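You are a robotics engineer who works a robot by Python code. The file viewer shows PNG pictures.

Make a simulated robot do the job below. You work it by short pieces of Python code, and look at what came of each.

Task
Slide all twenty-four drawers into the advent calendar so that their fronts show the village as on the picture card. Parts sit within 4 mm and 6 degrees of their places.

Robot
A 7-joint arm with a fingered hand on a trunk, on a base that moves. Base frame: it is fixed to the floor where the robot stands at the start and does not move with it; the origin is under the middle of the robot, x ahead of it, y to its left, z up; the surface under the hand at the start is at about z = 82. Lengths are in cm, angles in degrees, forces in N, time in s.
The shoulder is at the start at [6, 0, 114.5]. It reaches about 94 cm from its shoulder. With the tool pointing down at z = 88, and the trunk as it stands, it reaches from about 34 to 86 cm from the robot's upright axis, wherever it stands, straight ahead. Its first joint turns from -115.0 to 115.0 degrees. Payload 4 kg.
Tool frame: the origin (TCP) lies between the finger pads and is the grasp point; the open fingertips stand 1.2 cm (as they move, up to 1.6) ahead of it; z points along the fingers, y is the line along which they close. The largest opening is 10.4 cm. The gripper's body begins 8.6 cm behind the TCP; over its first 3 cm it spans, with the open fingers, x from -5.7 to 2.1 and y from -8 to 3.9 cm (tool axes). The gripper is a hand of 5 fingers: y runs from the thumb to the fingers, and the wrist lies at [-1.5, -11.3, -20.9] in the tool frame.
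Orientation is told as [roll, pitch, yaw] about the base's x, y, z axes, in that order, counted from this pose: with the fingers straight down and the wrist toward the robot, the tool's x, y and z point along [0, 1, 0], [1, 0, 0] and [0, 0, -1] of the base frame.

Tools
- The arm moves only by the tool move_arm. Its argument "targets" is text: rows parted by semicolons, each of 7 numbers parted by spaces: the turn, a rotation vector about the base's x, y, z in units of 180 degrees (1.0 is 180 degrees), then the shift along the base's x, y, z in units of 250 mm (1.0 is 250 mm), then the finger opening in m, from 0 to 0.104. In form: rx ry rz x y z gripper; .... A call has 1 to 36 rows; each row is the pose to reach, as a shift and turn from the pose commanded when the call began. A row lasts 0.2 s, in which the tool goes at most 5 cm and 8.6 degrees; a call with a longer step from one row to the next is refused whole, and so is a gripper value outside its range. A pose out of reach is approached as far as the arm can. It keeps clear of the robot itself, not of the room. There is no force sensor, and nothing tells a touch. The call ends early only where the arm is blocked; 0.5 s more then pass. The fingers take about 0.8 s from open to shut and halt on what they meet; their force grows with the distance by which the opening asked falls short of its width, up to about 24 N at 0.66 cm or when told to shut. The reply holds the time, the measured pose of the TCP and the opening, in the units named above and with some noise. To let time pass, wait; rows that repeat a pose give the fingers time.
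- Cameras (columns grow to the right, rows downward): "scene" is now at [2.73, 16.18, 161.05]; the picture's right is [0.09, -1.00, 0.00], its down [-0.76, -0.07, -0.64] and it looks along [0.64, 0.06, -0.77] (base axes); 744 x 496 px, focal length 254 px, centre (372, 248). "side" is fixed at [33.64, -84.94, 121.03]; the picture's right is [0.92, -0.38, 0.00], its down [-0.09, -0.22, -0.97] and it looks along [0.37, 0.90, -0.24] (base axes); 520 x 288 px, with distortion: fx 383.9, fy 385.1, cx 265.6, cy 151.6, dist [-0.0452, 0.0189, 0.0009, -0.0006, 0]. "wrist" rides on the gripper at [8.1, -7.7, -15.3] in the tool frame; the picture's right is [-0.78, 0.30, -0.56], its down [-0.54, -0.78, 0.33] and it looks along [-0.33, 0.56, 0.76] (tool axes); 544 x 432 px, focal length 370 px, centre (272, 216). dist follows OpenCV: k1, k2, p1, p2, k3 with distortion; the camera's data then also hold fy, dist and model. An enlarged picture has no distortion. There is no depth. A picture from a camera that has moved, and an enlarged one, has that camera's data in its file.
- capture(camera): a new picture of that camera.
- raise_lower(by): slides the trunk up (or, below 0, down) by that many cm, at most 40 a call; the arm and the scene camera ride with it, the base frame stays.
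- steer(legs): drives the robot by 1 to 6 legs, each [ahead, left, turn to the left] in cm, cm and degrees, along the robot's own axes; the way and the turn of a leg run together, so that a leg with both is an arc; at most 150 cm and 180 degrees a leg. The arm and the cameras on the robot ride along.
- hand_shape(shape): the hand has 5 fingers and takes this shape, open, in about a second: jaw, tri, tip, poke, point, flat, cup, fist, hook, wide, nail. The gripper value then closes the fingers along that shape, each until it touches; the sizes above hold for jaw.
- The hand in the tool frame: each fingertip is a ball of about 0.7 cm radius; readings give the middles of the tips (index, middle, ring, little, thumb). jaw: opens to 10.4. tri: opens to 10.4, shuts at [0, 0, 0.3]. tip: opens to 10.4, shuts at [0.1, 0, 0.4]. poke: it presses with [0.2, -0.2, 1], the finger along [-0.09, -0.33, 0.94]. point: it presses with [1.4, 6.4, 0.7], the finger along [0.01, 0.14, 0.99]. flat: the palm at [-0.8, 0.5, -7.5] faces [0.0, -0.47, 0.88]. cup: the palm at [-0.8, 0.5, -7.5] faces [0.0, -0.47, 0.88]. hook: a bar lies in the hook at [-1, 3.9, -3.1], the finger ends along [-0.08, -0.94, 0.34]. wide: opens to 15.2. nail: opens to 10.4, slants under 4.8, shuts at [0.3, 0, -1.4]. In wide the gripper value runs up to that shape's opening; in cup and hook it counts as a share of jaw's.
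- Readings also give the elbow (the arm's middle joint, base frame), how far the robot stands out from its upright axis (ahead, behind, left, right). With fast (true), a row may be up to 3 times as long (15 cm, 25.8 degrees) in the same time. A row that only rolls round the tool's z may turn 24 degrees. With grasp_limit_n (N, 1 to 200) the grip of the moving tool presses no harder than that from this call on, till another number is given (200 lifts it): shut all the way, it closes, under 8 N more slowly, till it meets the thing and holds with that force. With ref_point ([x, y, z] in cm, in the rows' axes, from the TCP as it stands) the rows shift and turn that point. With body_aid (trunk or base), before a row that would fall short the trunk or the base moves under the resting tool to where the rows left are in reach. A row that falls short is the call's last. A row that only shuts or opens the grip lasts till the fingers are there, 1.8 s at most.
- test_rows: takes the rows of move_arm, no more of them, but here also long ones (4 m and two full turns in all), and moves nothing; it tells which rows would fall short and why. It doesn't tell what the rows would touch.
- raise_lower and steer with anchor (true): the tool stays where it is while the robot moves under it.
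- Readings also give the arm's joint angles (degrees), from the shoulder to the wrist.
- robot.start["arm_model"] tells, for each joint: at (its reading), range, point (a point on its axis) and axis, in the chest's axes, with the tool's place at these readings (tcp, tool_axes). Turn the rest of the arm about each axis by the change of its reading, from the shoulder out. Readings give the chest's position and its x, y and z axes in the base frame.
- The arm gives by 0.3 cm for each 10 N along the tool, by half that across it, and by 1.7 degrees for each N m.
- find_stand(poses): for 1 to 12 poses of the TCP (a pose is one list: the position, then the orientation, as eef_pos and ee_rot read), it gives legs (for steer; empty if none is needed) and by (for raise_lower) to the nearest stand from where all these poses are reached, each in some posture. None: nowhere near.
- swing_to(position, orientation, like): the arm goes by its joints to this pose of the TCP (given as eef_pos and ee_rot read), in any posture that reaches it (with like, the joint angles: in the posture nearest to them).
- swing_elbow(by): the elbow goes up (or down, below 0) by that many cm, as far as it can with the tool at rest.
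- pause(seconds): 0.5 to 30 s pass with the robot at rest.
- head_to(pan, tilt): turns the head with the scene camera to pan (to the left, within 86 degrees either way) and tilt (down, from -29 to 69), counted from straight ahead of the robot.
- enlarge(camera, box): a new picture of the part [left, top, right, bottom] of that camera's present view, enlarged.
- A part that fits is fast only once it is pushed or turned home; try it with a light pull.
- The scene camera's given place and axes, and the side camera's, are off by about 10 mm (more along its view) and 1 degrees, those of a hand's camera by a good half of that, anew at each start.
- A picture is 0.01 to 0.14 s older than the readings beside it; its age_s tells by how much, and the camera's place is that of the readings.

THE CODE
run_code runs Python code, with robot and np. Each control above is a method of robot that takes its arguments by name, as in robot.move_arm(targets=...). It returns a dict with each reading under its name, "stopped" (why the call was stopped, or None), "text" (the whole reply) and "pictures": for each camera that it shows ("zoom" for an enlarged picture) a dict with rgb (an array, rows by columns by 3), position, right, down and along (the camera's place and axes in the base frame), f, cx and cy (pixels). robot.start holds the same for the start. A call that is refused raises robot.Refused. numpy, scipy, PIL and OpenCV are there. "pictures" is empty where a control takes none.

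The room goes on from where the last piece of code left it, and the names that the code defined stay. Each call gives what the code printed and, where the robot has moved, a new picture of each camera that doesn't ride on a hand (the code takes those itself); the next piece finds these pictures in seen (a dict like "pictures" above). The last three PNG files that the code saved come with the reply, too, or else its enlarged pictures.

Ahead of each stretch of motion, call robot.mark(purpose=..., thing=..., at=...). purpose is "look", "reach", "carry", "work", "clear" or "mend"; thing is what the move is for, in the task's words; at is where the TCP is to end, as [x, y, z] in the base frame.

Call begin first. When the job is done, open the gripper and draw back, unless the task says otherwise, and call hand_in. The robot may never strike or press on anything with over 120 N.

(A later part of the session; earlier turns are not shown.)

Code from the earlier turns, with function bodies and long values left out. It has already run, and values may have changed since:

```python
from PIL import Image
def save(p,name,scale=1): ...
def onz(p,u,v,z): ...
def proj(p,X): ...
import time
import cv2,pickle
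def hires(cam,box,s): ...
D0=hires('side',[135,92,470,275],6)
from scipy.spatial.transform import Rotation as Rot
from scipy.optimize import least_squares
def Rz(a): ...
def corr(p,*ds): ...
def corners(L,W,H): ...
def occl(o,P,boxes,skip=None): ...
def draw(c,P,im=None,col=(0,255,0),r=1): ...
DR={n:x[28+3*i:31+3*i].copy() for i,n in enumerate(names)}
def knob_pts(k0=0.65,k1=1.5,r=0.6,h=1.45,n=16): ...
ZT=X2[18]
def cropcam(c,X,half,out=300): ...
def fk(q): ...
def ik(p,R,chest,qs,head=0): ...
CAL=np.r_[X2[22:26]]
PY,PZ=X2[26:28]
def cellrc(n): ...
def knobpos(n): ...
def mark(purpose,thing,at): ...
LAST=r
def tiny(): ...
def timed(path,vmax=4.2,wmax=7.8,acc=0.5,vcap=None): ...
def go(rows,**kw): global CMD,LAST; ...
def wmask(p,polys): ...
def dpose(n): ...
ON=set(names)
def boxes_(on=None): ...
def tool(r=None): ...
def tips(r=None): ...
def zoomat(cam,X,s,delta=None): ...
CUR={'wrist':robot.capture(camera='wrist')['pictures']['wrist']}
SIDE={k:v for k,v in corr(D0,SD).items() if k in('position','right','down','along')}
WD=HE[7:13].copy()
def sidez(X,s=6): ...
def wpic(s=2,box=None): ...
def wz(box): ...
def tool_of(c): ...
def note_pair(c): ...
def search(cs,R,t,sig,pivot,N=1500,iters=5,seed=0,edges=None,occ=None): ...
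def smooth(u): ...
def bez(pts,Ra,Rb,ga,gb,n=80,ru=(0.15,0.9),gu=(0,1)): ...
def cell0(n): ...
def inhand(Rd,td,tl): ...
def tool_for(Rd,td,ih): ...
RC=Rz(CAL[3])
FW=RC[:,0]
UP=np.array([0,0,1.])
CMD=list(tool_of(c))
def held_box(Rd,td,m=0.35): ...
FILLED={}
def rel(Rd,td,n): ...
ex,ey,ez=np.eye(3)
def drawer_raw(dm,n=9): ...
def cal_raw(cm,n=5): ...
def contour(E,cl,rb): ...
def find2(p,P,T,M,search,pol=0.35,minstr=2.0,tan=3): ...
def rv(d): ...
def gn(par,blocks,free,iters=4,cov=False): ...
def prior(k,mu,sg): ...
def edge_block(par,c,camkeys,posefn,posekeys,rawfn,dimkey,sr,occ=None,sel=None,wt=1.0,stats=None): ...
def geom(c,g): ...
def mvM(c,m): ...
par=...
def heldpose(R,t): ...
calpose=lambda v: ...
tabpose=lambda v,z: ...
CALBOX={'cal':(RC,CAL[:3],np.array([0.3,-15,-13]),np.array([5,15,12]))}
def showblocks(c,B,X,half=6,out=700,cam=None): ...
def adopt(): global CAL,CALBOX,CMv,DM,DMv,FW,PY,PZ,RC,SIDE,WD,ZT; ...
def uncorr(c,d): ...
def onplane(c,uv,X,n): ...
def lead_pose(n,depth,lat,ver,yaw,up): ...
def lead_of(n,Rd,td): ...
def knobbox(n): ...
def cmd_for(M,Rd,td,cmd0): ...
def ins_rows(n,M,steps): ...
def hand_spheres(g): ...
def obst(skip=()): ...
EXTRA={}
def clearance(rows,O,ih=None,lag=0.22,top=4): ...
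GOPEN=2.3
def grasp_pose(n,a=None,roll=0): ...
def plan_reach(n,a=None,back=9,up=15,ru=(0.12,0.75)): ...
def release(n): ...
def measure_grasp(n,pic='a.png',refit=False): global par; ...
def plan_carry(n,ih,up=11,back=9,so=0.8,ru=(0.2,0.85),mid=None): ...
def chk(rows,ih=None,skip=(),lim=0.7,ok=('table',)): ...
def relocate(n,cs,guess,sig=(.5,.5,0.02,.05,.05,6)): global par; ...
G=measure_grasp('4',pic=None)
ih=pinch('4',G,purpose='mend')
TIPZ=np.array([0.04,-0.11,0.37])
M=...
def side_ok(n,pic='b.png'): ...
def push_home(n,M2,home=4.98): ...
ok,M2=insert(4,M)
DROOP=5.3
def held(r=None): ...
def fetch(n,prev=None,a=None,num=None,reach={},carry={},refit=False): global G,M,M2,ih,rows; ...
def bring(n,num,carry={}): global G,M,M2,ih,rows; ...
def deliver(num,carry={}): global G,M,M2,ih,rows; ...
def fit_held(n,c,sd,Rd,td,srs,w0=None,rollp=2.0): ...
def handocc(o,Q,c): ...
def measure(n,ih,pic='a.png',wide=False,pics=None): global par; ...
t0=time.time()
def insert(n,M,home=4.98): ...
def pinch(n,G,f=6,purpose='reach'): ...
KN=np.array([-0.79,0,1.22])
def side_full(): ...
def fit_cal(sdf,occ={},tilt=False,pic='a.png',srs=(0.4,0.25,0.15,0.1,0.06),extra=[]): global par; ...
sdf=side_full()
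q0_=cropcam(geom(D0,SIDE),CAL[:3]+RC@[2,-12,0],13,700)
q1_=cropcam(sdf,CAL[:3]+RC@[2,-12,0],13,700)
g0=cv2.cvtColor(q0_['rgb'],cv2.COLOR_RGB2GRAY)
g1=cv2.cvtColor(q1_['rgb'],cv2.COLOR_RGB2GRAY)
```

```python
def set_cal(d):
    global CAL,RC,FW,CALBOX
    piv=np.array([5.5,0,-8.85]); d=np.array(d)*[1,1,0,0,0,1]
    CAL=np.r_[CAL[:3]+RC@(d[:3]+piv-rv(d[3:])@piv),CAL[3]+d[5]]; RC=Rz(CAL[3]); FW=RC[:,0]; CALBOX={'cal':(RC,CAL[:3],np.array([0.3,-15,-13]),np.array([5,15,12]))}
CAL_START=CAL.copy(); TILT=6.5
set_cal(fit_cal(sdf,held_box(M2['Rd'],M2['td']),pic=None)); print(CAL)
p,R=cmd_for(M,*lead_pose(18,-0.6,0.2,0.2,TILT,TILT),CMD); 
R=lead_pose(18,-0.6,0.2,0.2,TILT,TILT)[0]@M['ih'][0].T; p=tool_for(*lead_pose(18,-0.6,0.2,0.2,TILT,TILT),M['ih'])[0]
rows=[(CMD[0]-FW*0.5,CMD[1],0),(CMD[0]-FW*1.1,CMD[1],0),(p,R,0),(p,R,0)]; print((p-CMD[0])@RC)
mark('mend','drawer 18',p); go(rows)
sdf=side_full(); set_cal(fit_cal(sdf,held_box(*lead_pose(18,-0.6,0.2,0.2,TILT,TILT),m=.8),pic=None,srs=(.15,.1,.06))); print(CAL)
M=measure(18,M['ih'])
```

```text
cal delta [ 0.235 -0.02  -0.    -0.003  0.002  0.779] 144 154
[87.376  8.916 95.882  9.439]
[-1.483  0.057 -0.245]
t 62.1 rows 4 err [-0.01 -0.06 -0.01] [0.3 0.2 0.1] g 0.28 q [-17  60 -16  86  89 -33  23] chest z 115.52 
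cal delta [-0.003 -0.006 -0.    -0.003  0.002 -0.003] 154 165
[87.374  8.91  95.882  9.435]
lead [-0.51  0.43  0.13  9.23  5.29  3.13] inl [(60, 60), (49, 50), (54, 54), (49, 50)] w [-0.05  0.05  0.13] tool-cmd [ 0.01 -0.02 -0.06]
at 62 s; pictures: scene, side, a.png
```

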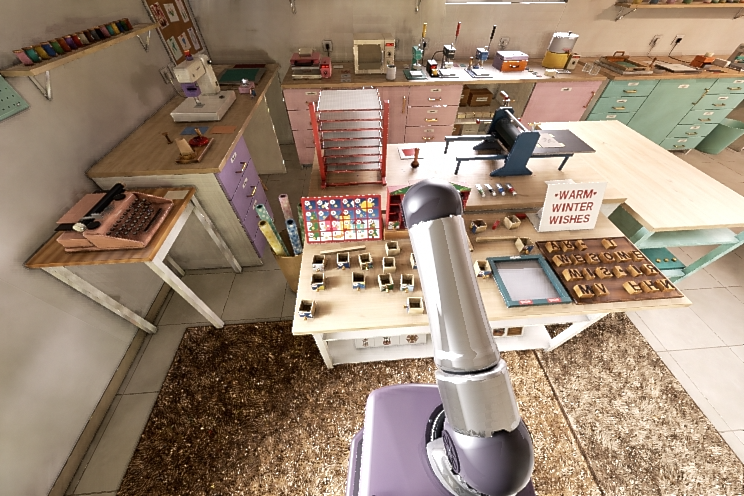

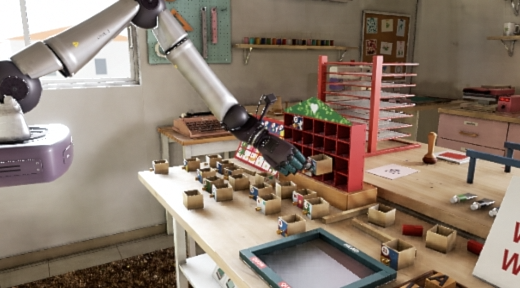

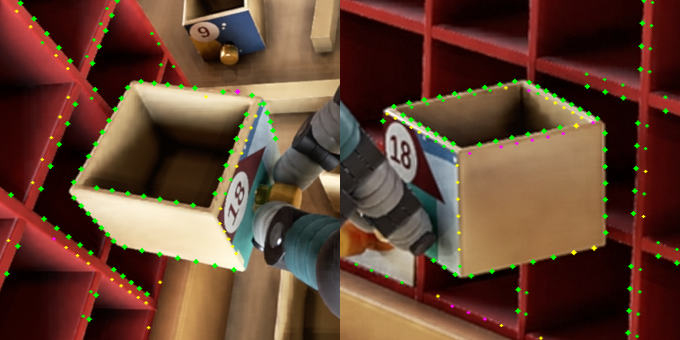

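```python
def insert(n,M,home=4.93,purpose='carry'):
    if not M.get('good',True): return False,M
    L=lead_of(n,M['Rd'],M['td']); T=TILT; steps=[]
    err=max(abs(L[1]-.2)/.2,abs(L[2]-.2)/.2,abs(L[3]-T)/2,abs(L[4]-T)/2,abs(L[5])/1.2)
    if err>1 or L[0]<-0.7: steps.append((min(-0.35,max(L[0],-0.6)+0.15),.2,.2,T,T))
    steps+=[(-0.12,.2,.2,T,T),(0.17,.18,.18,T,T),(0.21,-0.08,-0.1,T,T),(0.24,-0.17,-0.18,T,T),(0.52,-0.16,-0.17,T-.5,T-.5),(0.8,-0.09,-0.09,4.5,4.5),(1.15,-0.0,-0.0,2.6,2.6)]
    rows=ins_rows(n,M,steps); mark(purpose,'drawer %s'%n,rows[-1][0]); r=go(rows)
    M2=measure(n,M['ih'],pic='c.png'); L=lead_of(n,M2['Rd'],M2['td'])
    if r['stopped'] or not M2['good'] or not(0.75<L[0]<1.5 and abs(L[1]-.06)<.15 and abs(L[2]-.05)<.15 and abs(L[3]-2.8)<2.2 and abs(L[4]-2.8)<2.5): print('NOT IN AS PLANNED'); return False,M2
    return push_home(n,M2,home),M2
def plan_carry(n,ih,up=11,back=9,so=0.8,ru=(0.2,0.85),mid=None):
    p1,R1=tool_for(*lead_pose(n,-so,0.2,0.25,TILT,TILT),ih); p0=CMD[0]
    pts=[p0,p0+UP*up*0.6,p0+UP*up]+([mid] if mid is not None else [])+[p1-FW*back+UP*2,p1]
    path=bez(pts,CMD[1],R1,0,0,ru=ru); P=np.array([q[0] for q in path])
    rows=timed(path,acc=0.35,vcap=np.minimum(1.0+0.55*np.linalg.norm(P-p1,axis=1),1.5+0.8*np.linalg.norm(P-p0,axis=1))); return rows+[rows[-1]]
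ok,M2=insert(18,M,purpose='mend'); print(ok)
```

```text
t 64.2 rows 8 err [0.01 0.06 0.11] [-0.   0.3 -0.2] g 0.27 q [-16  60 -17  84  86 -31  18] chest z 115.52 
lead [1.18 0.04 0.05 3.56 2.12 0.14] inl [(67, 67), (28, 28), (44, 50), (25, 26)] w [-0.1  -0.08  0.08] tool-cmd [0.05 0.02 0.03] 
t 65.7 rows 6 err [-0.05 -0.02  0.04] [ 0.2  0.2 -0.1] g 0.31 q [-13  63 -15  75  93 -28   4] chest z 115.6 
True
at 66 s; pictures: scene, side, c.png, b.png
```

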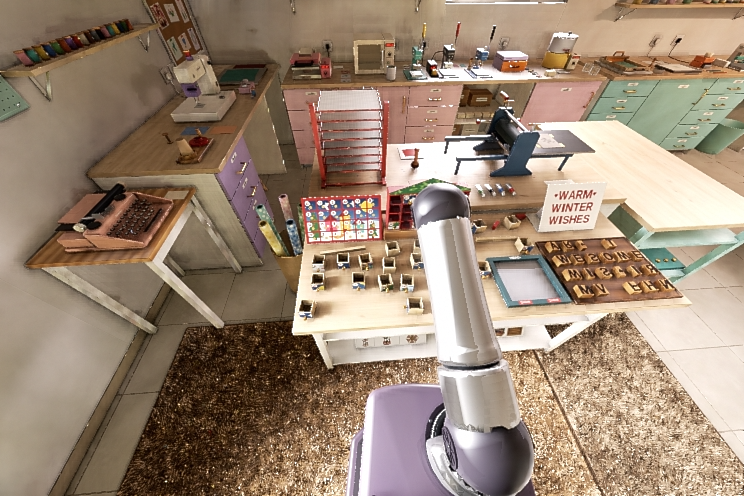

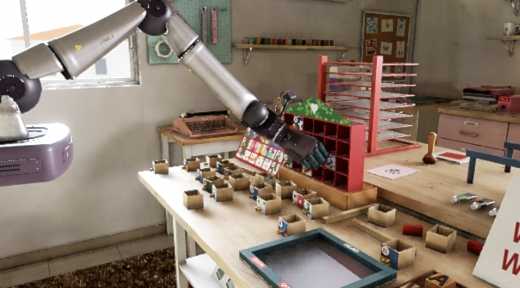

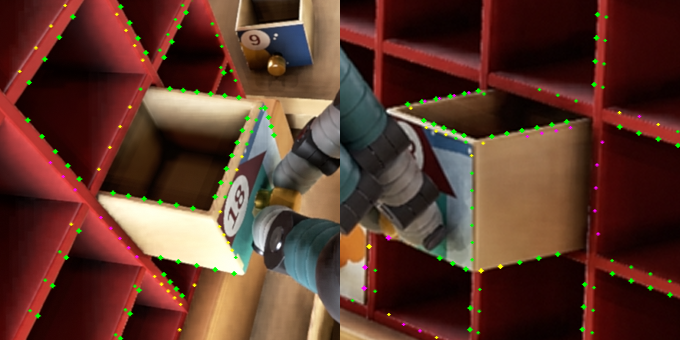

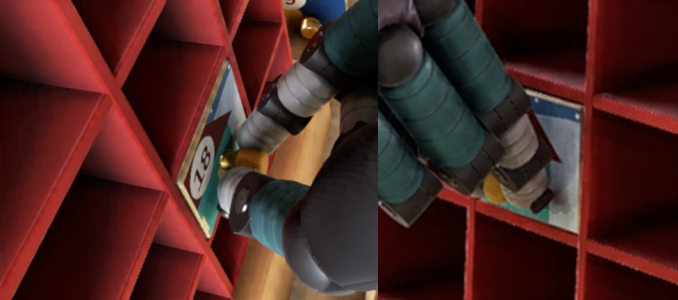

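```python
REF=(sdf,CAL.copy())
def roof_pic(): 
    return [sidez(CAL[:3]+RC@[0,y,11.0]) for y in(5,-7)]
def track_cal(quiet=False):
    """calendar shift from the roof's print and the right wall, against the reference picture"""
    global CAL,RC,FW,CALBOX
    ref,cal0=REF; now=roof_pic(); obs=[]
    for k,loc in [(0,[0,10,10.1]),(0,[0,5,10.8]),(0,[0,0,11.5]),(1,[0,-5,10.8]),(1,[0,-10,10.1]),(1,[0,-13,9.4])]:
        X0=cal0[:3]+Rz(cal0[3])@loc; a=cropcam(ref,X0,1.0,80)['rgb']; b=cropcam(now[k],X0,2.0,160)['rgb']
        m=cv2.matchTemplate(b,a,cv2.TM_CCOEFF_NORMED); j,i=np.unravel_index(m.argmax(),m.shape)
        if m.max()<0.85 or not(0<i<80 and 0<j<80): continue
        du=(i-40+0.5*(m[j,i-1]-m[j,i+1])/(m[j,i-1]-2*m[j,i]+m[j,i+1]))/40; dv=(j-40+0.5*(m[j-1,i]-m[j+1,i])/(m[j-1,i]-2*m[j,i]+m[j+1,i]))/40
        k_=ref['f']/np.linalg.norm(ref['position']-X0); obs.append((np.array(loc,float),proj(ref,X0)[0]+np.array([du,dv])*k_,k_))
    if len(obs)<3: print('  calendar: few patches',len(obs)); return
    def f(d):
        return np.r_[np.concatenate([(proj(ref,cal0[:3]+Rz(cal0[3])@[d[0],d[1],0]+Rz(cal0[3]+d[2])@l)[0]-uv)/k_/0.01 for l,uv,k_ in obs]),(d[1]+np.radians(d[2])*3)/0.03]
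    s=least_squares(f,np.zeros(3)); d=s.x; new=np.r_[cal0[:3]+Rz(cal0[3])@[d[0],d[1],0],cal0[3]+d[2]]
    if not quiet: print('  calendar',(new-CAL).round(2),len(obs),round(abs(s.fun).max()*.01,3))
    if np.linalg.norm(new[:2]-CAL[:2])>0.02 or abs(new[3]-CAL[3])>0.08:
        CAL=new; RC=Rz(CAL[3]); FW=RC[:,0]; CALBOX={'cal':(RC,CAL[:3],np.array([0.3,-15,-13]),np.array([5,15,12]))}
def cellof(Q):
    q=(Q-CAL[:3])@RC; return np.floor(q[:,2]/PZ+2).astype(int),np.floor(-q[:,1]/PY+3).astype(int)
def infilled(Q):
    j,i=cellof(Q); F=np.zeros((4,6),bool)
    for n in FILLED: F[cellrc(n)]=True
    return F[j.clip(0,3),i.clip(0,5)]
def fit_held(n,c,sd,Rd,td,srs,w0=None,rollp=2.0):
    P={'WD':WD,'w':np.zeros(6) if w0 is None else w0.copy(),'s':np.zeros(6),'cal':CAL,'dm':DMv,'cm':CMv,'h':np.zeros(6)}; hp=heldpose(Rd,td); X=cell0(n)+UP*2; o=corr(c,WD)['position']
    out=lambda Q:((Q-CAL[:3])@FW<-0.15)|~occl(o,Q,{'c':(RC,CAL[:3],np.array([-.15,-15,-13]),np.array([5,15,12]))})
    for sr in srs:
        ob={**held_box(*hp(P['h'])),**{k:knobbox(k) for k in FILLED}}
        B=[edge_block(P,c,['WD','w'],calpose,['cal'],lambda v:cal_raw(v,7),'cm',min(sr,.15),(ob,),sel=lambda Q:(np.linalg.norm(Q-X,axis=1)<16)&~infilled(Q)),
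           edge_block(P,c,['WD','w'],hp,['h'],drawer_raw,'dm',sr,sel=out),
           edge_block(P,sd,['s'],calpose,['cal'],cal_raw,'cm',min(sr,.1),(ob,),sel=lambda Q:~handocc(sd['position'],Q,c)&~infilled(Q)),
           edge_block(P,sd,['s'],hp,['h'],drawer_raw,'dm',sr,sel=lambda Q:((Q-CAL[:3])@FW<-0.15)&~handocc(sd['position'],Q,c)),
           edge_block(P,c,['WD','w'],calpose,['cal'],cal_raw,'cm',min(sr,.1),(ob,),sel=lambda Q:(np.linalg.norm(Q-X,axis=1)<14)&infilled(Q),wt=0.25)]
        tl=tool()
        def rd(w): return (tool_of(uncorr(corr(c,WD,w),WD))[0]-tl[0])/0.09
        gn(P,[b for b in B if b]+[prior('w',0,[.09]*3+[.1]*3),(('w',),rd,False),prior('s',0,[.003]*3+[.004]*3),prior('h',0,[.25]*3+[rollp,4,4])],['w','s','h'],2)
    cnt=[]
    for b in B:
        if b is None: cnt.append((0,0)); continue
        uv,w,ww,k=b[1].info; e=abs(b[1](*[P[q] for q in b[0]])/ww/k)[w>.28]; cnt.append((int((e<.035).sum()),len(e)))
    return P,B[:4],hp(P['h']),cnt
def bring(n,num,carry={}):
    global G,M,M2,ih,rows
    track_cal()
    ih=pinch(num,G)
    if not held(): print('NOT HELD'); return False
    ON.discard(n); return deliver(num,carry)
insert.__defaults__=(4.97,'carry')
print(fetch('20',18))
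```

```text
t 67.1 rows 1 err [ 0.06 -0.08  0.09] [ 0.1  0.  -0. ] g 2.54 q [-13  63 -15  74  93 -28   4] chest z 115.6 
  clear [('d20', 0.01, 'r19.s12'), ('cal', 0.22, '~r0.s12'), ('k20', 0.29, '~r20.s12'), ('K18', 0.41, '~r1.s0'), ('table', 0.47, 'r19.s0')] 
t 72.3 rows 21 err [-0.07 -0.09  0.16] [ 0.1  0.2 -0.3] g 2.53 q [-66  73  10  68 133 -83  25] chest z 115.6 
pinch-knob [-0.04 -0.05  0.16] inl 50/50 dmap [ 0.04  0.02 -0.97] w [ 0.1   0.05  0.1  -0.04 -0.01 -0.01] tool-cmd [-0.   -0.01  0.16]
  calendar [ 0.01  0.01  0.   -0.03] 6 0.011
t 74.1 rows 1 err [-0.05 -0.08  0.16] [ 0.1  0.2 -0.3] g 0.83 q [-66  73  10  68 133 -83  25] chest z 115.6 
  tips [0.04, 0.88, 0.44] [0.03, -1.04, 0.22]
  clear [('table', -0.44, '~r0.s96'), ('cal', 1.17, 'r17.s102'), ('roof0', 1.33, 'r17.s94'), ('roof1', 1.33, 'r17.s94'), ('roof2', 1.33, 'r17.s94'), ('roof3', 1.33, 'r17.s94')] 
t 78.5 rows 19 err [-0.12 -0.02  0.09] [ 0.3  0.4 -0.5] g 0.02 q [-20  47 -14  90 101 -38   7] chest z 115.7 
NOT HELD
False
at 79 s; pictures: scene, side, c.png
```

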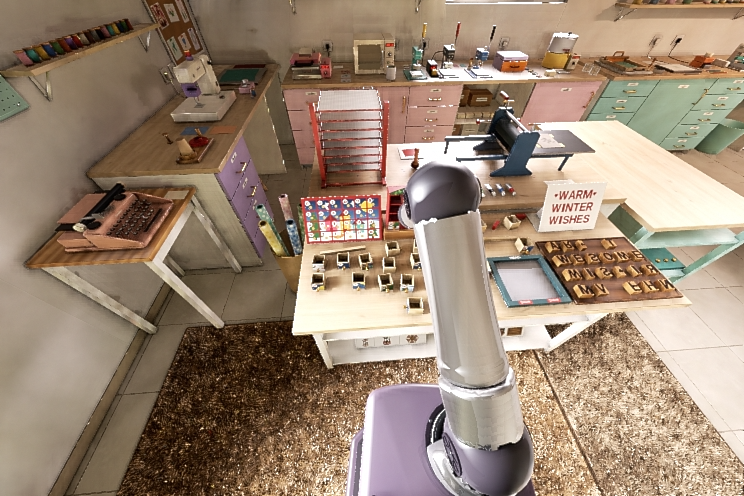

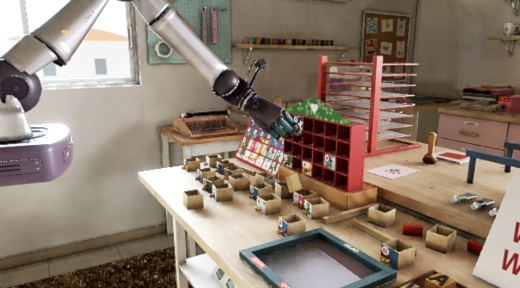

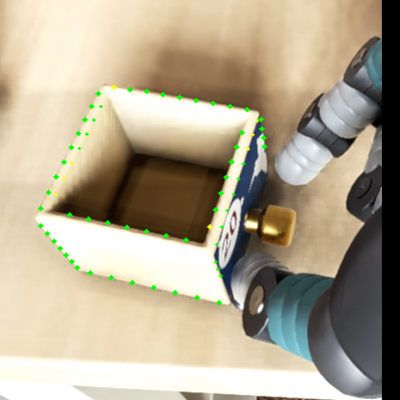

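```python
sd=hires('side',[245,160,345,225],6); sd.update(SIDE); save(sd,'a.png',1.6)
c=wpic(2); save(c,'b.png'); track_cal()
```

```text
calendar [ 0.01  0.01  0.   -0.02] 6 0.009
at 79 s; pictures: a.png, b.png
```

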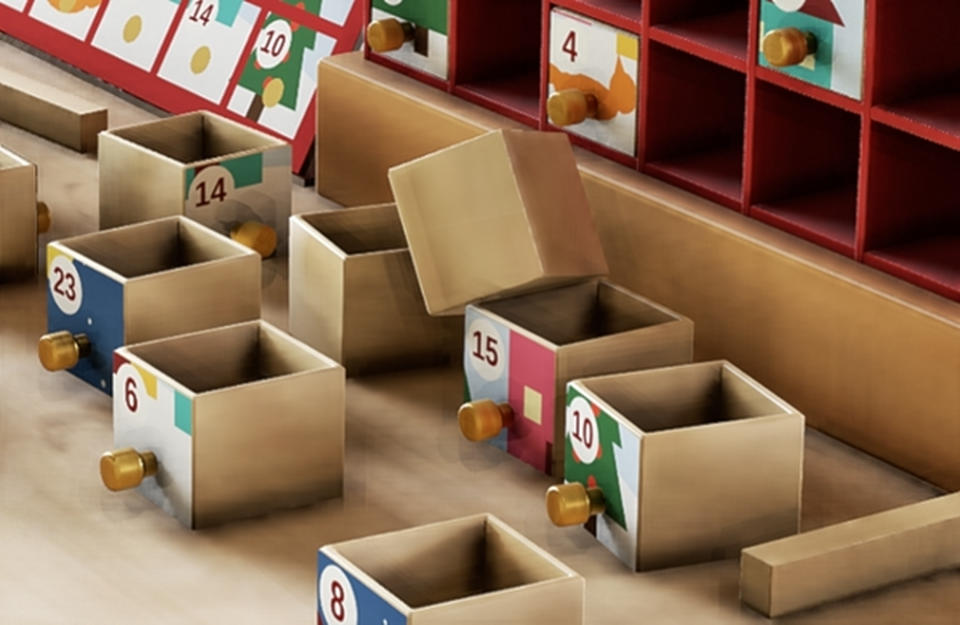

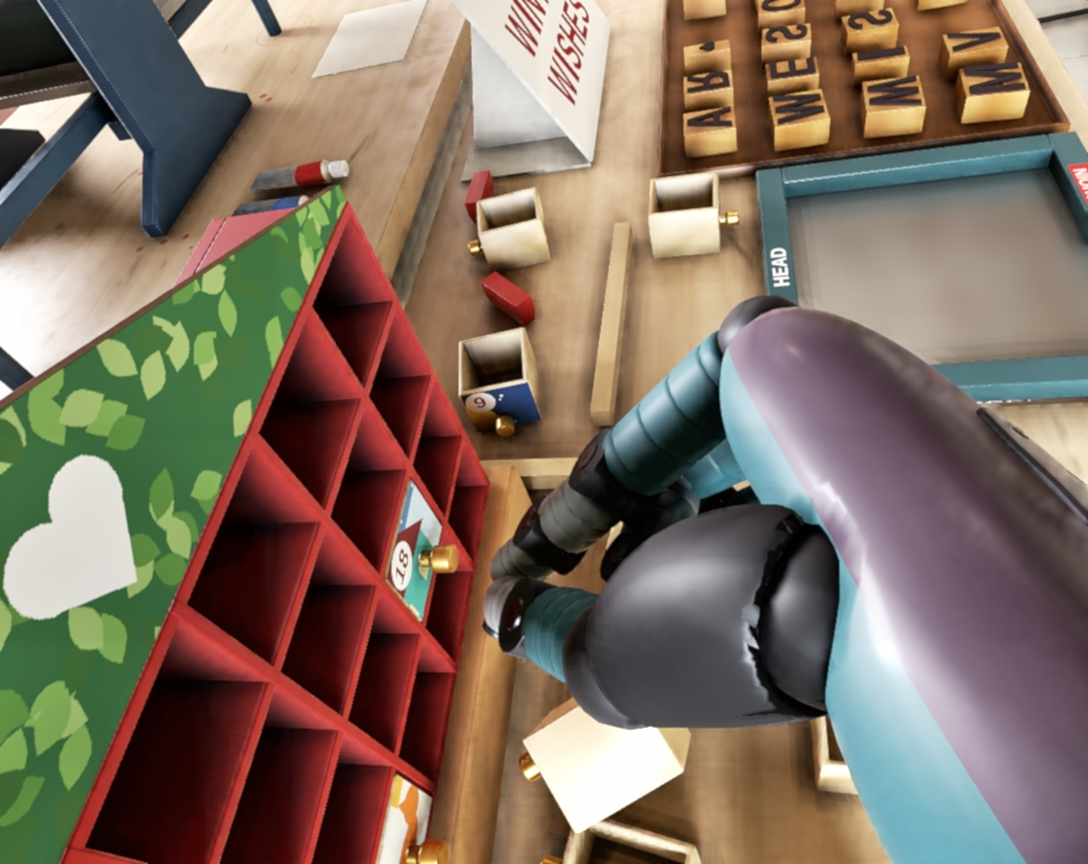

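```python
cw=corr(c,WD); import itertools
so=np.array([(388,170),(500,129),(567,134),(609,274),(545,277),(428,315)])/1.6; wo=np.array([(523,742),(578,832),(685,770)]); ko=np.array([528,767])
C8=corners(4.84,4.42,3.82); ctr=np.array([2.42,0,1.91]); t0_=onz(sd,500/1.6,215/1.6,ZT+5); print(t0_)
sols=[]
for R_ in Rot.random(300,random_state=1):
    y=np.r_[t0_,R_.as_rotvec()]
    def f(y):
        Q=Rot.from_rotvec(y[3:]).as_matrix(); P=(C8-ctr)@Q.T+y[:3]; a=proj(sd,P); b=proj(cw,P)
        da=a[None]-so[:,None]; db=b[None]-wo[:,None]
        return np.r_[da[np.arange(6),(da**2).sum(2).argmin(1)].ravel(),db[np.arange(3),(db**2).sum(2).argmin(1)].ravel(),0.5*(proj(cw,(np.array([-1.05,0,1.25])-ctr)@Q.T+y[:3])[0]-ko)]
    s=least_squares(f,y,max_nfev=25); sols.append((s.cost,s.x))
sols.sort(key=lambda a:a[0]); seen_=[]
for cst,y in sols[:60]:
    if any(abs(cst-a)<0.5 for a in seen_): continue
    seen_.append(cst); print(round(cst,1),y[:3],Rot.from_rotvec(y[3:]).as_matrix().T.round(2).tolist())
    if len(seen_)>4: break
y=sols[0][1]; R20=Rot.from_rotvec(y[3:]).as_matrix(); t20=y[:3]-R20@ctr
def wire(c,R,t,half=6,out=500):
    q=cropcam(c,t+R@ctr,half,out); Q,T,w,_=contour(drawer_raw(DMv,14),(c['position']-t)@R,0.1)
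    return draw(q,knob_pts(.5,1.36,.55,1.25)@R.T+t,draw(q,Q[w>0]@R.T+t,r=1.2),col=(0,255,255))
w4=corr(wz([230,300,396,432]),WD)
Image.fromarray(np.hstack([wire(sd,R20,t20),wire(w4,R20,t20)])).save('a.png')
```

```text
[81.637  7.017 86.99 ]
13.7 [80.819  5.515 87.301] [[-0.76, -0.58, 0.29], [-0.07, 0.52, 0.85], [-0.64, 0.63, -0.44]]
275.2 [81.377  6.704 86.961] [[-0.77, -0.6, 0.23], [-0.08, 0.44, 0.89], [-0.63, 0.67, -0.39]]
363.4 [81.169  6.315 87.234] [[-0.73, -0.67, 0.14], [-0.14, 0.35, 0.93], [-0.67, 0.66, -0.35]]
398.0 [80.839  5.529 87.274] [[-0.76, -0.58, 0.29], [-0.64, 0.63, -0.43], [0.07, -0.51, -0.86]]
458.8 [81.347  6.641 86.928] [[-0.77, -0.59, 0.25], [0.64, -0.65, 0.42], [-0.09, 0.47, 0.88]]
at 79 s; pictures: a.png
```

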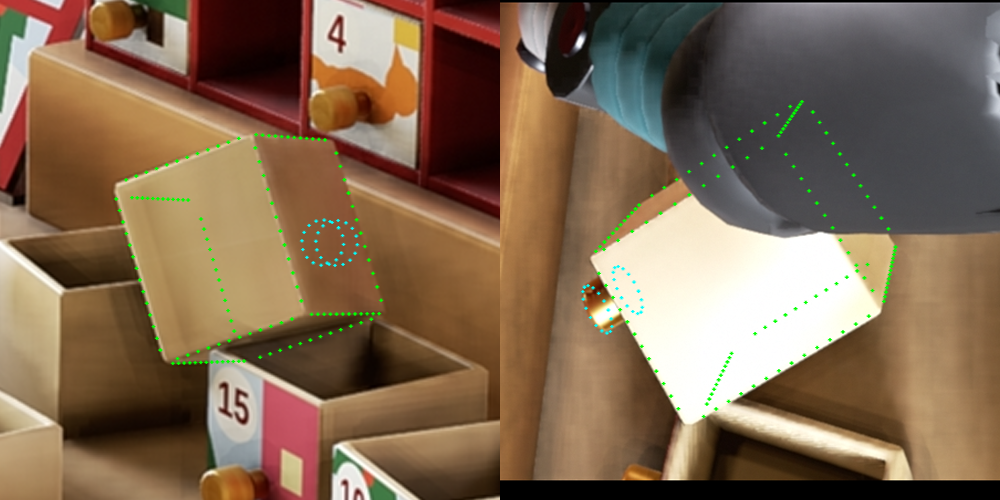

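```python
c4_=dict(w4); c4_['mask']=wmask(c4_,[[(555,600),(1088,600),(1088,735),(620,735),(570,705)]])
P={'s':np.zeros(6),'w':np.zeros(6),'h':np.zeros(6),'dm':DMv}; hp=heldpose(R20,t20); bx=boxes_()
outer=lambda v:drawer_raw(v,9)[np.tile(np.r_[np.ones(9,bool),np.zeros(7,bool),np.ones(14,bool)],4)]
for sr in(.2,.12,.08):
    B=[edge_block(P,sd,['s'],hp,['h'],outer,'dm',sr,(bx,)),edge_block(P,c4_,['w'],hp,['h'],outer,'dm',sr)]
    gn(P,B+[prior('h',0,[.3]*3+[4]*3)],['h'],2)
R20,t20=hp(P['h']); print(P['h'],t20+R20@ctr,R20.T.round(2).tolist())
for n in('15','C'):
    old=DR[n].copy(); relocate(n,[sd],DR[n],sig=(.15,.15,.01,.01,.01,2)); print(DR[n]-old); DR[n]=old if n=='C' else old
def body_tool(beta,py=1.15,pz=2.6):
    b=np.radians(beta); z=-np.array([0,np.cos(b),np.sin(b)]); y=-ex; return np.stack([np.cross(y,z),y,z],1),np.array([2.42,py,pz])
Rb,pb=body_tool(15); Rp=R20@Rb; pp=t20+R20@pb-Rp@[0.03,-0.05,0.35]
ch=np.array(LAST['chest position']); qn=np.array(LAST['joint angles'])
for qs in ([0,60,0,80,90,30,-90.],[0,60,0,80,0,-30,0.],[0,60,0,80,0,30,0.]):
    q,e=ik(pp,Rp,ch,np.array(qs)); print('pick',q.round(0),round(e,2))
Rdn=Rz(45)@rv([21,0,0]); tdn=np.array([58.5,-3.5,ZT+0.05])+Rz(45)@[0,-2.21,0]-Rdn@[0,-2.21,0]
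Rs=Rdn@Rb; ps=tdn+Rdn@pb-Rs@[0.03,-0.05,0.35]; print(Rp.T.round(2),Rs.T.round(2),ps)
q,e=ik(ps,Rs,ch,np.array([0,60,0,100,100,-50,40.])); print('set',q.round(0),round(e,2))
EXTRA['d20']=(R20,t20,np.array([0,-2.21,0]),np.array([4.84,2.21,3.82])); EXTRA['k20']=(R20,t20,np.array([-1.4,-.55,.7]),np.array([0,.55,1.8]))
def static(p,R,g,O,top=6):
    S=hand_spheres(g); pts=S[:,:3]@R.T+p; out=[]
    for n,(R_,t,lo,hi) in O.items():
        q=(pts-t)@R_; dd=np.maximum(lo-q,q-hi); d=np.linalg.norm(np.maximum(dd,0),axis=1)+np.minimum(dd.max(1),0)-S[:,3]; out.append((n,round(float(d.min()),2),int(d.argmin())))
    return sorted(out,key=lambda a:a[1])[:top]
print(static(pp,Rp,6.4,obst())); print(static(ps,Rs,6.4,obst())); tiny()
```

```text
[-0.043  0.024  0.004  0.315 -0.506  0.045] [80.833  5.576 87.292] [[-0.77, -0.57, 0.28], [-0.08, 0.52, 0.85], [-0.64, 0.63, -0.45]]
15 [78.97   1.203  8.2  ] [array([ 0., -0., -0.,  0.,  0., -0.])]
[-0.016 -0.313 -2.291]
C [ 82.044  10.252 177.258] [array([-0.,  0.,  0., -0., -0.,  0.])]
[-0.067  0.251  1.431]
pick [-24.  61. -28.  81.  32.   3. -71.] 0.01
pick [ -9.  58.  -4.  81. -84.  13.  30.] 0.01
pick [ -8.  58.  -2.  81. -85.  13.  30.] 0.01
[[-0.59  0.47 -0.65]
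 [ 0.77  0.57 -0.28]
 [ 0.24 -0.67 -0.71]] [[ 0.42 -0.42  0.81]
 [-0.71 -0.71  0.  ]
 [ 0.57 -0.57 -0.59]] [59.967 -1.615 85.853]
set [-15.  63.   0.  99. 111. -67.  48.] 0.0
[('k20', 0.25, 0), ('d20', 0.73, 12), ('dC', 0.98, 0), ('plinth', 1.09, 3), ('K4', 1.15, 3), ('cal', 2.1, 55)]
[('table', 1.98, 55), ('dD', 2.95, 62), ('k6', 3.8, 12), ('d6', 4.84, 12), ('d16', 5.16, 68), ('kD', 6.67, 63)]
at 79 s; pictures: t.png
```

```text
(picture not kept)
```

```python
def jpath(pts,R1,q1,g0,g1,ru=(0.05,0.8),gu=(0,0.6),n=70,q0_=None,Rstart=None,head=0):
    """TCP on a Bezier curve, hand turned as the wrist joints run evenly to q1"""
    from scipy.special import comb
    ch=np.array(LAST['chest position']); qa=np.array(LAST['joint angles']) if q0_ is None else q0_; pts=np.array(pts); k=len(pts)-1; Ra=CMD[1] if Rstart is None else Rstart
    qq=qa.copy(); out=[]; Rs=[]; Hd=Rz(head)
    for u in np.linspace(0,1,n):
        tp=np.array([comb(k,i)*u**i*(1-u)**(k-i) for i in range(k+1)])@pts; s=np.clip((u-ru[0])/(ru[1]-ru[0]),0,1); s=0.5*s+0.5*smooth(s); w=qa+(q1-qa)*s
        def f(y):
            z=w.copy(); z[[0,1,3]]=y; return Hd@fk(z)[0]+ch-tp
        qq[[0,1,3]]=least_squares(f,qq[[0,1,3]]).x; w[[0,1,3]]=qq[[0,1,3]]
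        out.append([tp,Hd@fk(w)[1],g0+(g1-g0)*np.clip((u-gu[0])/(gu[1]-gu[0]),0,1),u])
    res=[]
    for tp,R,g,u in out:
        a=1-smooth((u-ru[0])/0.25); b=smooth((u-ru[1]+0.25)/0.25)
        R=Rot.from_rotvec(a*Rot.from_matrix(Ra@R.T).as_rotvec()).as_matrix()@R if a>0 and u<ru[0]+.25 else R
        R=Rot.from_rotvec(b*Rot.from_matrix(R1@R.T).as_rotvec()).as_matrix()@R if b>0 else R
        res.append((tp,R,g))
    return res
def capped(path,v0=1.2,v1=1.0,k1=0.55,wmax=8.2):
    P=np.array([q[0] for q in path]); s=np.r_[0,np.cumsum(np.linalg.norm(np.diff(P,axis=0),axis=1))]
    rows=timed(path,acc=0.4,wmax=wmax,vcap=np.minimum(v1+k1*(s[-1]-s),v0+0.8*s)); return rows+[rows[-1]]
q1,e=ik(pp,Rp,ch,np.array([-8,58,-2,81,96,-13,-150.])); print(q1.round(0),e)
p0=CMD[0]; dz=Rp[:,2]
path=jpath([p0,p0-FW*10,pp-FW*10+UP*12,pp-dz*9+UP*2,pp-dz*4,pp],Rp,q1,0,6.2,ru=(0.02,0.82))
rows=capped(path); print(len(rows)); print(chk(rows))
path2=jpath([pp,pp+UP*5-dz*2,pp+UP*12-FW*8,ps+UP*12+FW*6,ps+UP*5,ps],Rs,ik(ps,Rs,ch,np.array([0,60,0,100,100,-50,40.]))[0],0,0,ru=(0.12,0.88),q0_=q1,Rstart=Rp)
sv=CMD; CMD=[pp,Rp]; r2=capped(path2); print(len(r2),clearance(r2,{k:v for k,v in obst().items() if k not in('d20','k20')},inhand(R20,t20,(pp,Rp)),top=7)); CMD=sv; tiny()
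```

```text
[  -6.   58.   -0.   81.   93.  -15. -150.] 0.00018330663653141183
25
  clear [('k20', 0.24, 'r23.s0'), ('d20', 0.5, '~r23.s0'), ('dC', 0.94, 'r23.s0'), ('plinth', 1.18, 'r23.s3'), ('K4', 1.23, 'r23.s3')] 
False
30 [('dC', (-0.02, '~r0.s81')), ('table', (0.05, 'r28.s90')), ('d15', (0.37, 'r0.s90')), ('K4', (1.81, '~r0.s31')), ('cal', (2.11, '~r0.s55')), ('kC', (2.32, '~r0.s82')), ('k15', (2.64, '~r0.s97'))]
at 79 s; pictures: scene, side, t.png
```

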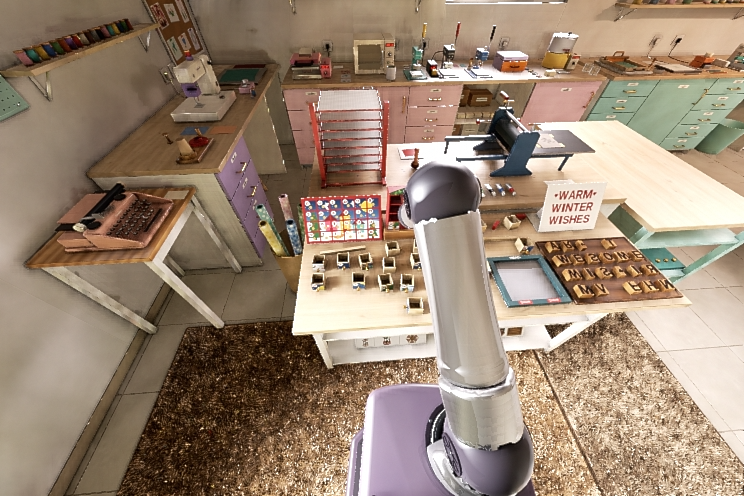

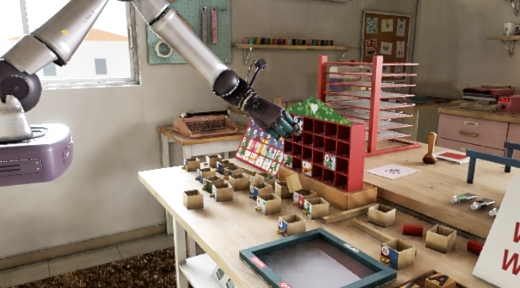

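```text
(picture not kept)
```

```python
mark('mend','drawer 20',pp); r=go(rows)
c=wpic(2,[0,60,400,432]); sd=sidez(pp,5); cw=corr(c,WD)
print((tips()[[0,4]]-t20)@R20)
Image.fromarray(np.hstack([wire(cw,R20,t20,7),wire(sd,R20,t20)])).save('a.png')
```

```text
t 84.6 rows 25 err [-0.13 -0.11  0.06] [ 0.1 -0.2 -0.4] g 5.92 q [  -7   58   -1   82   88  -14 -143] chest z 115.65 
[[-1.142  1.173  2.514]
 [ 6.368  1.226  2.565]]
at 85 s; pictures: scene, side, a.png
```

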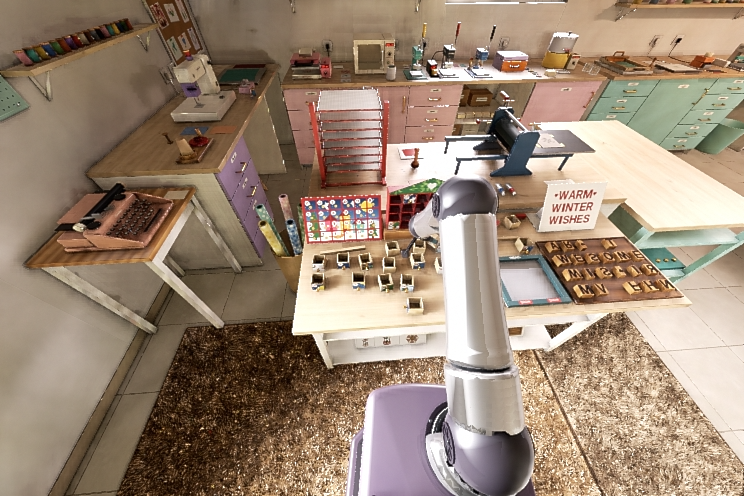

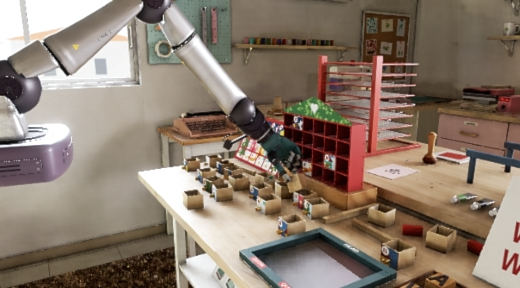

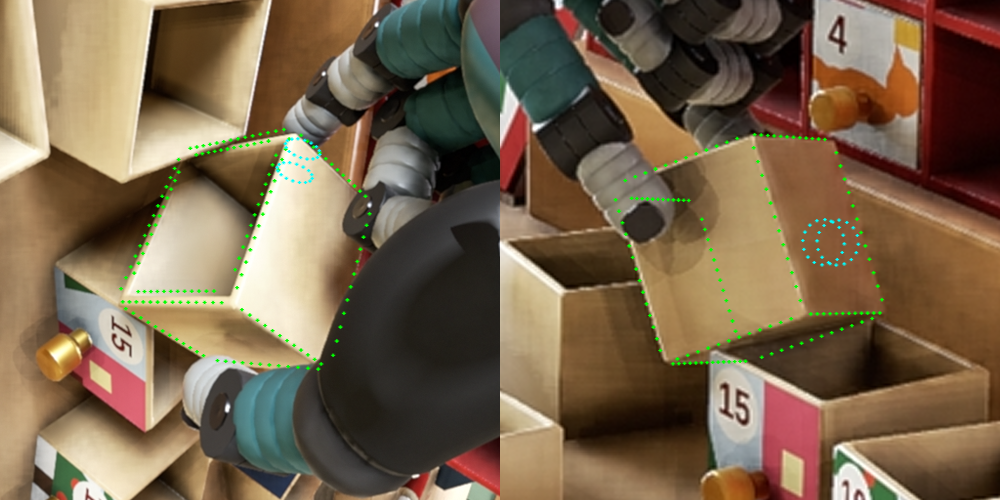

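```python
mark('mend','drawer 20',pp); r=go([(*CMD,0)],grasp_limit_n=6); f=np.array(r['fingertips']); print(f[[0,4]])
sd=sidez(pp,5); Image.fromarray(wire(sd,R20,t20,out=340)).save('b.png')
if 5.5<f[0,1]-f[4,1]<6.5:
    EXTRA.clear(); ih20=inhand(R20,t20,(pp,Rp)); pe=ps+UP*1.0
    path2=jpath([pp,pp+UP*5-dz*2,pp+UP*12-FW*8,ps+UP*12+FW*6,ps+UP*5,pe],Rs,ik(ps,Rs,ch,np.array([0,60,0,100,100,-50,40.]))[0],0,0,ru=(0.12,0.88))
    rows=capped(path2)
    if chk(rows,ih20,ok=('dC','d15','table')):
        mark('mend','drawer 20',pe); r=go(rows,grasp_limit_n=11); print(np.array(r['fingertips'])[[0,4]])
        c=wpic(2,[0,60,400,432]); cw=corr(c,WD); sd=sidez(pe,5); tl=tool(); Rd,td=tl[1]@ih20[0],tl[0]+tl[1]@ih20[1]
        Image.fromarray(np.hstack([wire(cw,Rd,td,7),wire(sd,Rd,td)])).save('a.png')
```

```text
t 85.8 rows 1 err [-0.14 -0.09  0.05] [ 0.1 -0.2 -0.4] g 4.44 q [  -7   58   -1   82   88  -14 -143] chest z 115.65 
[[ 0.01  2.79  0.32]
 [ 0.03 -2.92  0.32]]
  clear [('dC', -0.02, '~r0.s81'), ('d15', 0.37, 'r0.s90'), ('table', 1.05, 'r28.s90')] 
t 92.8 rows 30 err [0.08 0.02 0.16] [ 0.3  0.1 -0.3] g 4.1 q [-29  65 -16  99 125 -56  41] chest z 115.58 
[[ 0.01  2.79  0.32]
 [ 0.03 -2.92  0.32]]
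at 93 s; pictures: scene, side, b.png, a.png
```

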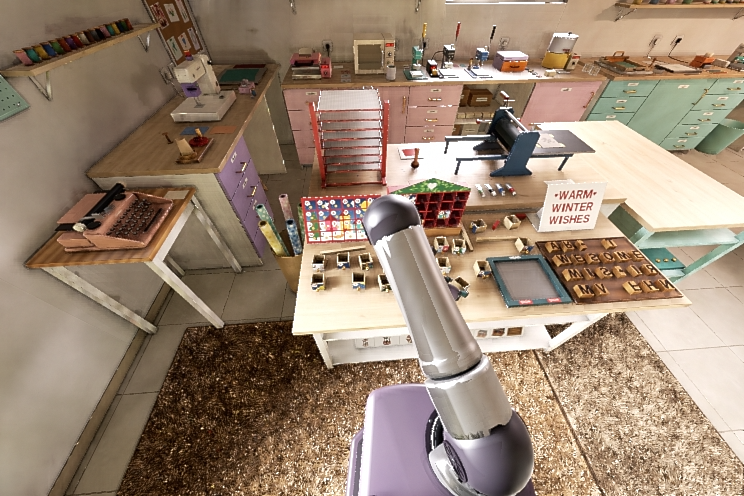

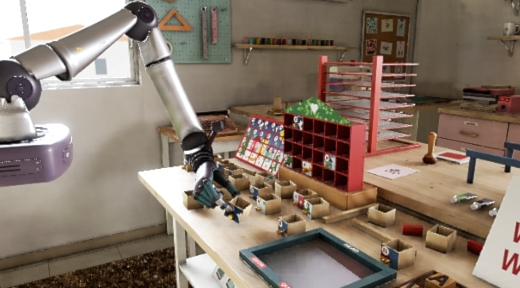

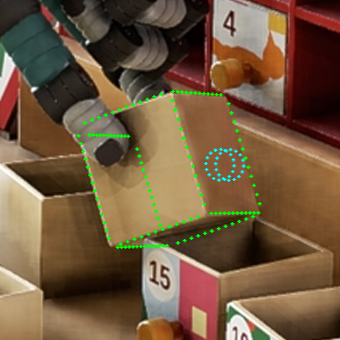

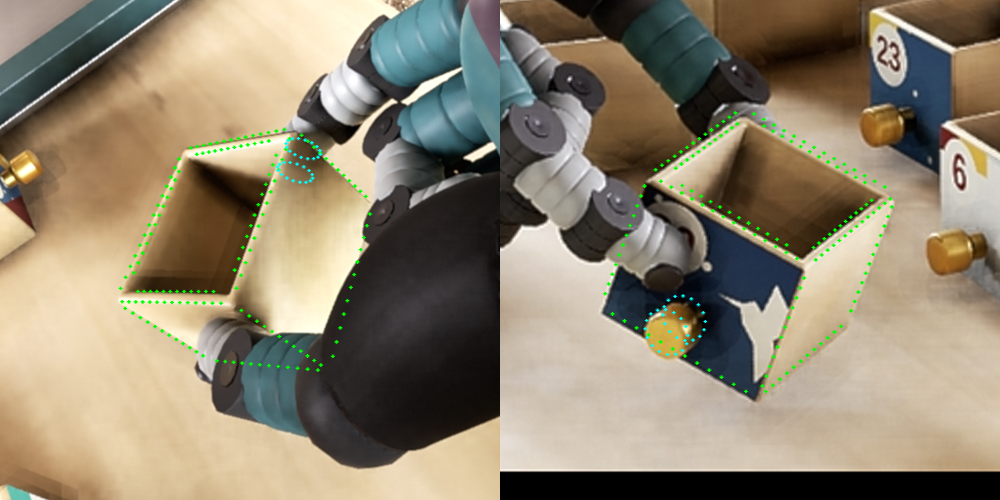

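```python
edge=np.array([58.5,-3.5,ZT])+Rz(45)@[0,-2.21,0]; rows=[]
for tau,dzz in[(21,.45),(21,0.0),(16,-.05),(10,-.05),(5,-.05),(3,-.05)]:
    Rq=Rz(45)@rv([tau,0,0]); rows.append((edge+Rq@(pb+[0,2.21,0])-Rs@[0.03,-0.05,0.35]+UP*(dzz-0.08),Rs,0))
print(static(*rows[-1][:2],6.2,obst(),3))
mark('mend','drawer 20',rows[-1][0]); go(rows); go([(*CMD,6.4)])
ON.add('20'); DR['20']=np.array([58.5,-3.5,45.]); c=wpic(2,[0,60,400,432]); c['mask']=wmask(c,[[(520,440),(600,380),(750,287),(1088,465),(1088,864),(420,864),(420,690),(560,640),(600,560)]]); sd=sidez(knobpos('20')+[2,1,1],5)
Image.fromarray(relocate('20',[corr(c,WD),sd],DR['20'],sig=(.3,.3,.02,.05,.05,4))).save('a.png')
```

```text
[('table', 0.94, 55), ('dD', 1.73, 62), ('k6', 4.16, 12)]
t 94.5 rows 6 err [0.05 0.1  0.08] [ 0.2  0.1 -0.3] g 4.11 q [-29  68 -16  99 125 -56  44] chest z 115.58 
t 95.9 rows 1 err [0.09 0.09 0.04] [ 0.3  0.1 -0.3] g 6.73 q [-29  68 -16  99 125 -56  44] chest z 115.58 
20 [58.475 -3.552 44.035] [array([-0.02,  0.02, -0.06, -0.02,  0.02, -0.04]), array([-0.,  0., -0., -0., -0., -0.])]
at 96 s; pictures: scene, side, a.png
```

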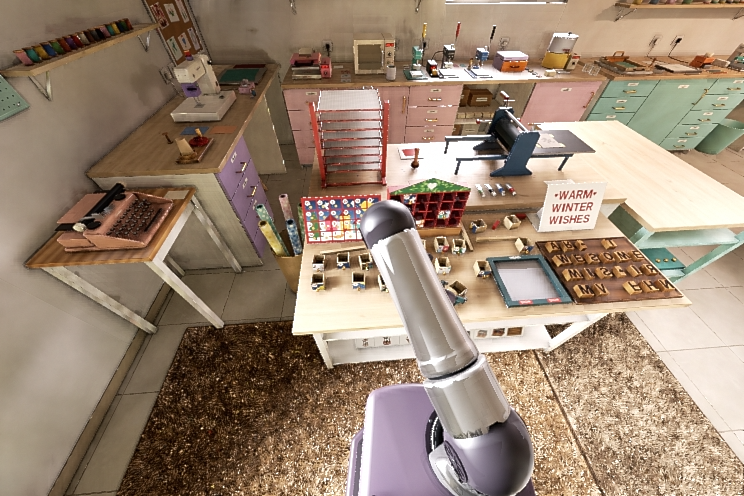

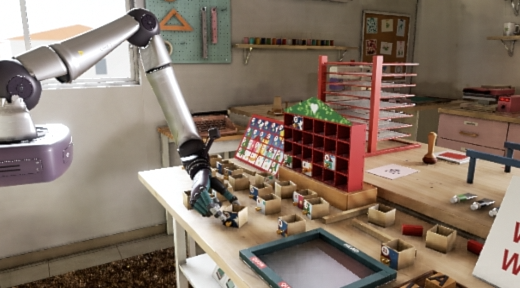

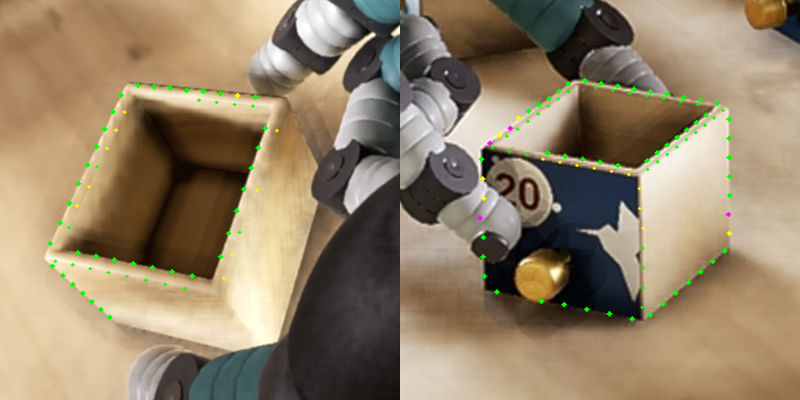

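```python
KN=np.array([-0.79,0,1.1]); GF=11
def plan_regrasp(n,a=None,up=9,ru=(0.12,0.8),gu=(0.35,0.7)):
    p,R=grasp_pose(n,a); p0=CMD[0]; D=Rz(DR[n][2]); g0=LASTG
    path=bez([p0,p0+UP*up*.7-CMD[1][:,2]*1.5,p+D@[-1.5,0,up+1],p+D@[-2.5,0,up*.6],p],CMD[1],R,g0,GOPEN,ru=ru,gu=gu)
    return capped(path)
def pinch(n,G,f=6,purpose='reach'):
    e=G['Rd']@G['e']; g=G['e']; big=abs(g[0])>0.17 or abs(g[1])>0.22 or g[2]>0.1 or g[2]<-0.17; p=CMD[0]-e if big else CMD[0]
    mark(purpose,'drawer %s'%n,p); rows=[(p,CMD[1],1.9),(p,CMD[1],0)] if big else [(p,CMD[1],0)]
    r=go(rows,grasp_limit_n=f); print('  tips',r['fingertips'][0],r['fingertips'][4])
    R=G['TL'][1]; Rd=G['Rd']@rv([0,DROOP,0]); kn=CMD[0]+R@TIPZ
    return inhand(Rd,kn-Rd@KN,(CMD[0],R))
def check_pinch(n,pic='a.png'):
    c=wpic(2,[0,60,320,432]); cw=corr(c,WD); sd=sidez(knobpos(n)+dpose(n)[0]@[2,0,1]); R,t=dpose(n); hp=heldpose(R,t); bx={**boxes_(),**CALBOX}
    P={'WD':WD,'w':np.zeros(6),'s':np.zeros(6),'h':np.zeros(6),'dm':DMv}
    for sr in(.4,.25,.15,.1,.06):
        B=[edge_block(P,c,['WD','w'],hp,['h'],drawer_raw,'dm',sr),edge_block(P,sd,['s'],hp,['h'],drawer_raw,'dm',sr,(bx,n),sel=lambda Q:~handocc(sd['position'],Q,c))]
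        gn(P,[b for b in B if b]+[prior('w',0,[.09]*3+[.1]*3),prior('h',0,[.2,.2,.1,1,1.5,3])],['w','h'],2)
    Rd,td=hp(P['h']); TL=tool_of(uncorr(corr(c,WD,P['w']),WD)); pin=(TL[0]+TL[1]@TIPZ-td)@Rd
    print('  pinched: moved',P['h'].round(2),'pinch in drawer',pin.round(2))
    if pic:
        w6=zoomat('wrist',td+Rd@KN,5) if CUR.update(wrist=robot.capture(camera='wrist')['pictures']['wrist']) is None else None
        Image.fromarray(np.hstack([cropcam(corr(w6,WD),td+Rd@KN,1.8,300)['rgb'],cropcam(sd,td+Rd@KN,2.2,300)['rgb']])).save(pic)
    return pin,Rd,td,TL
LASTG=6.4; rows=plan_regrasp('20')
if chk(rows,ok=('table','d20','k20')):
    mark('mend','drawer 20',rows[-1][0]); go(rows); G=measure_grasp('20',pic=None)
    if np.linalg.norm(G['e'])<0.4: ih=pinch(20,G,purpose='mend'); check_pinch('20')
```

```text
clear [('d20', 0.01, 'r14.s12'), ('k20', 0.24, '~r0.s0'), ('table', 0.35, 'r14.s0')] 
t 99.4 rows 16 err [-0.   -0.06  0.15] [-0.   0.4 -0.2] g 2.23 q [ -1  64 -27 125 -17 -61  80] chest z 115.56 
pinch-knob [-0.07 -0.17  0.05] inl 50/51 dmap [-0.01  0.04 -0.61] w [ 0.12  0.06 -0.05 -0.04  0.04 -0.07] tool-cmd [ 0.05 -0.12  0.05]
t 101.0 rows 1 err [ 0.01 -0.04  0.15] [-0.   0.4 -0.2] g 0.61 q [ -1  64 -27 125 -17 -61  80] chest z 115.56 
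  tips [0.12, 0.96, 0.4] [0.06, -1.19, 0.3]
  pinched: moved [ 0.14 -0.21 -0.    0.06  0.17  1.65] pinch in drawer [-0.91  0.05  1.12]
at 101 s; pictures: scene, side, a.png
```

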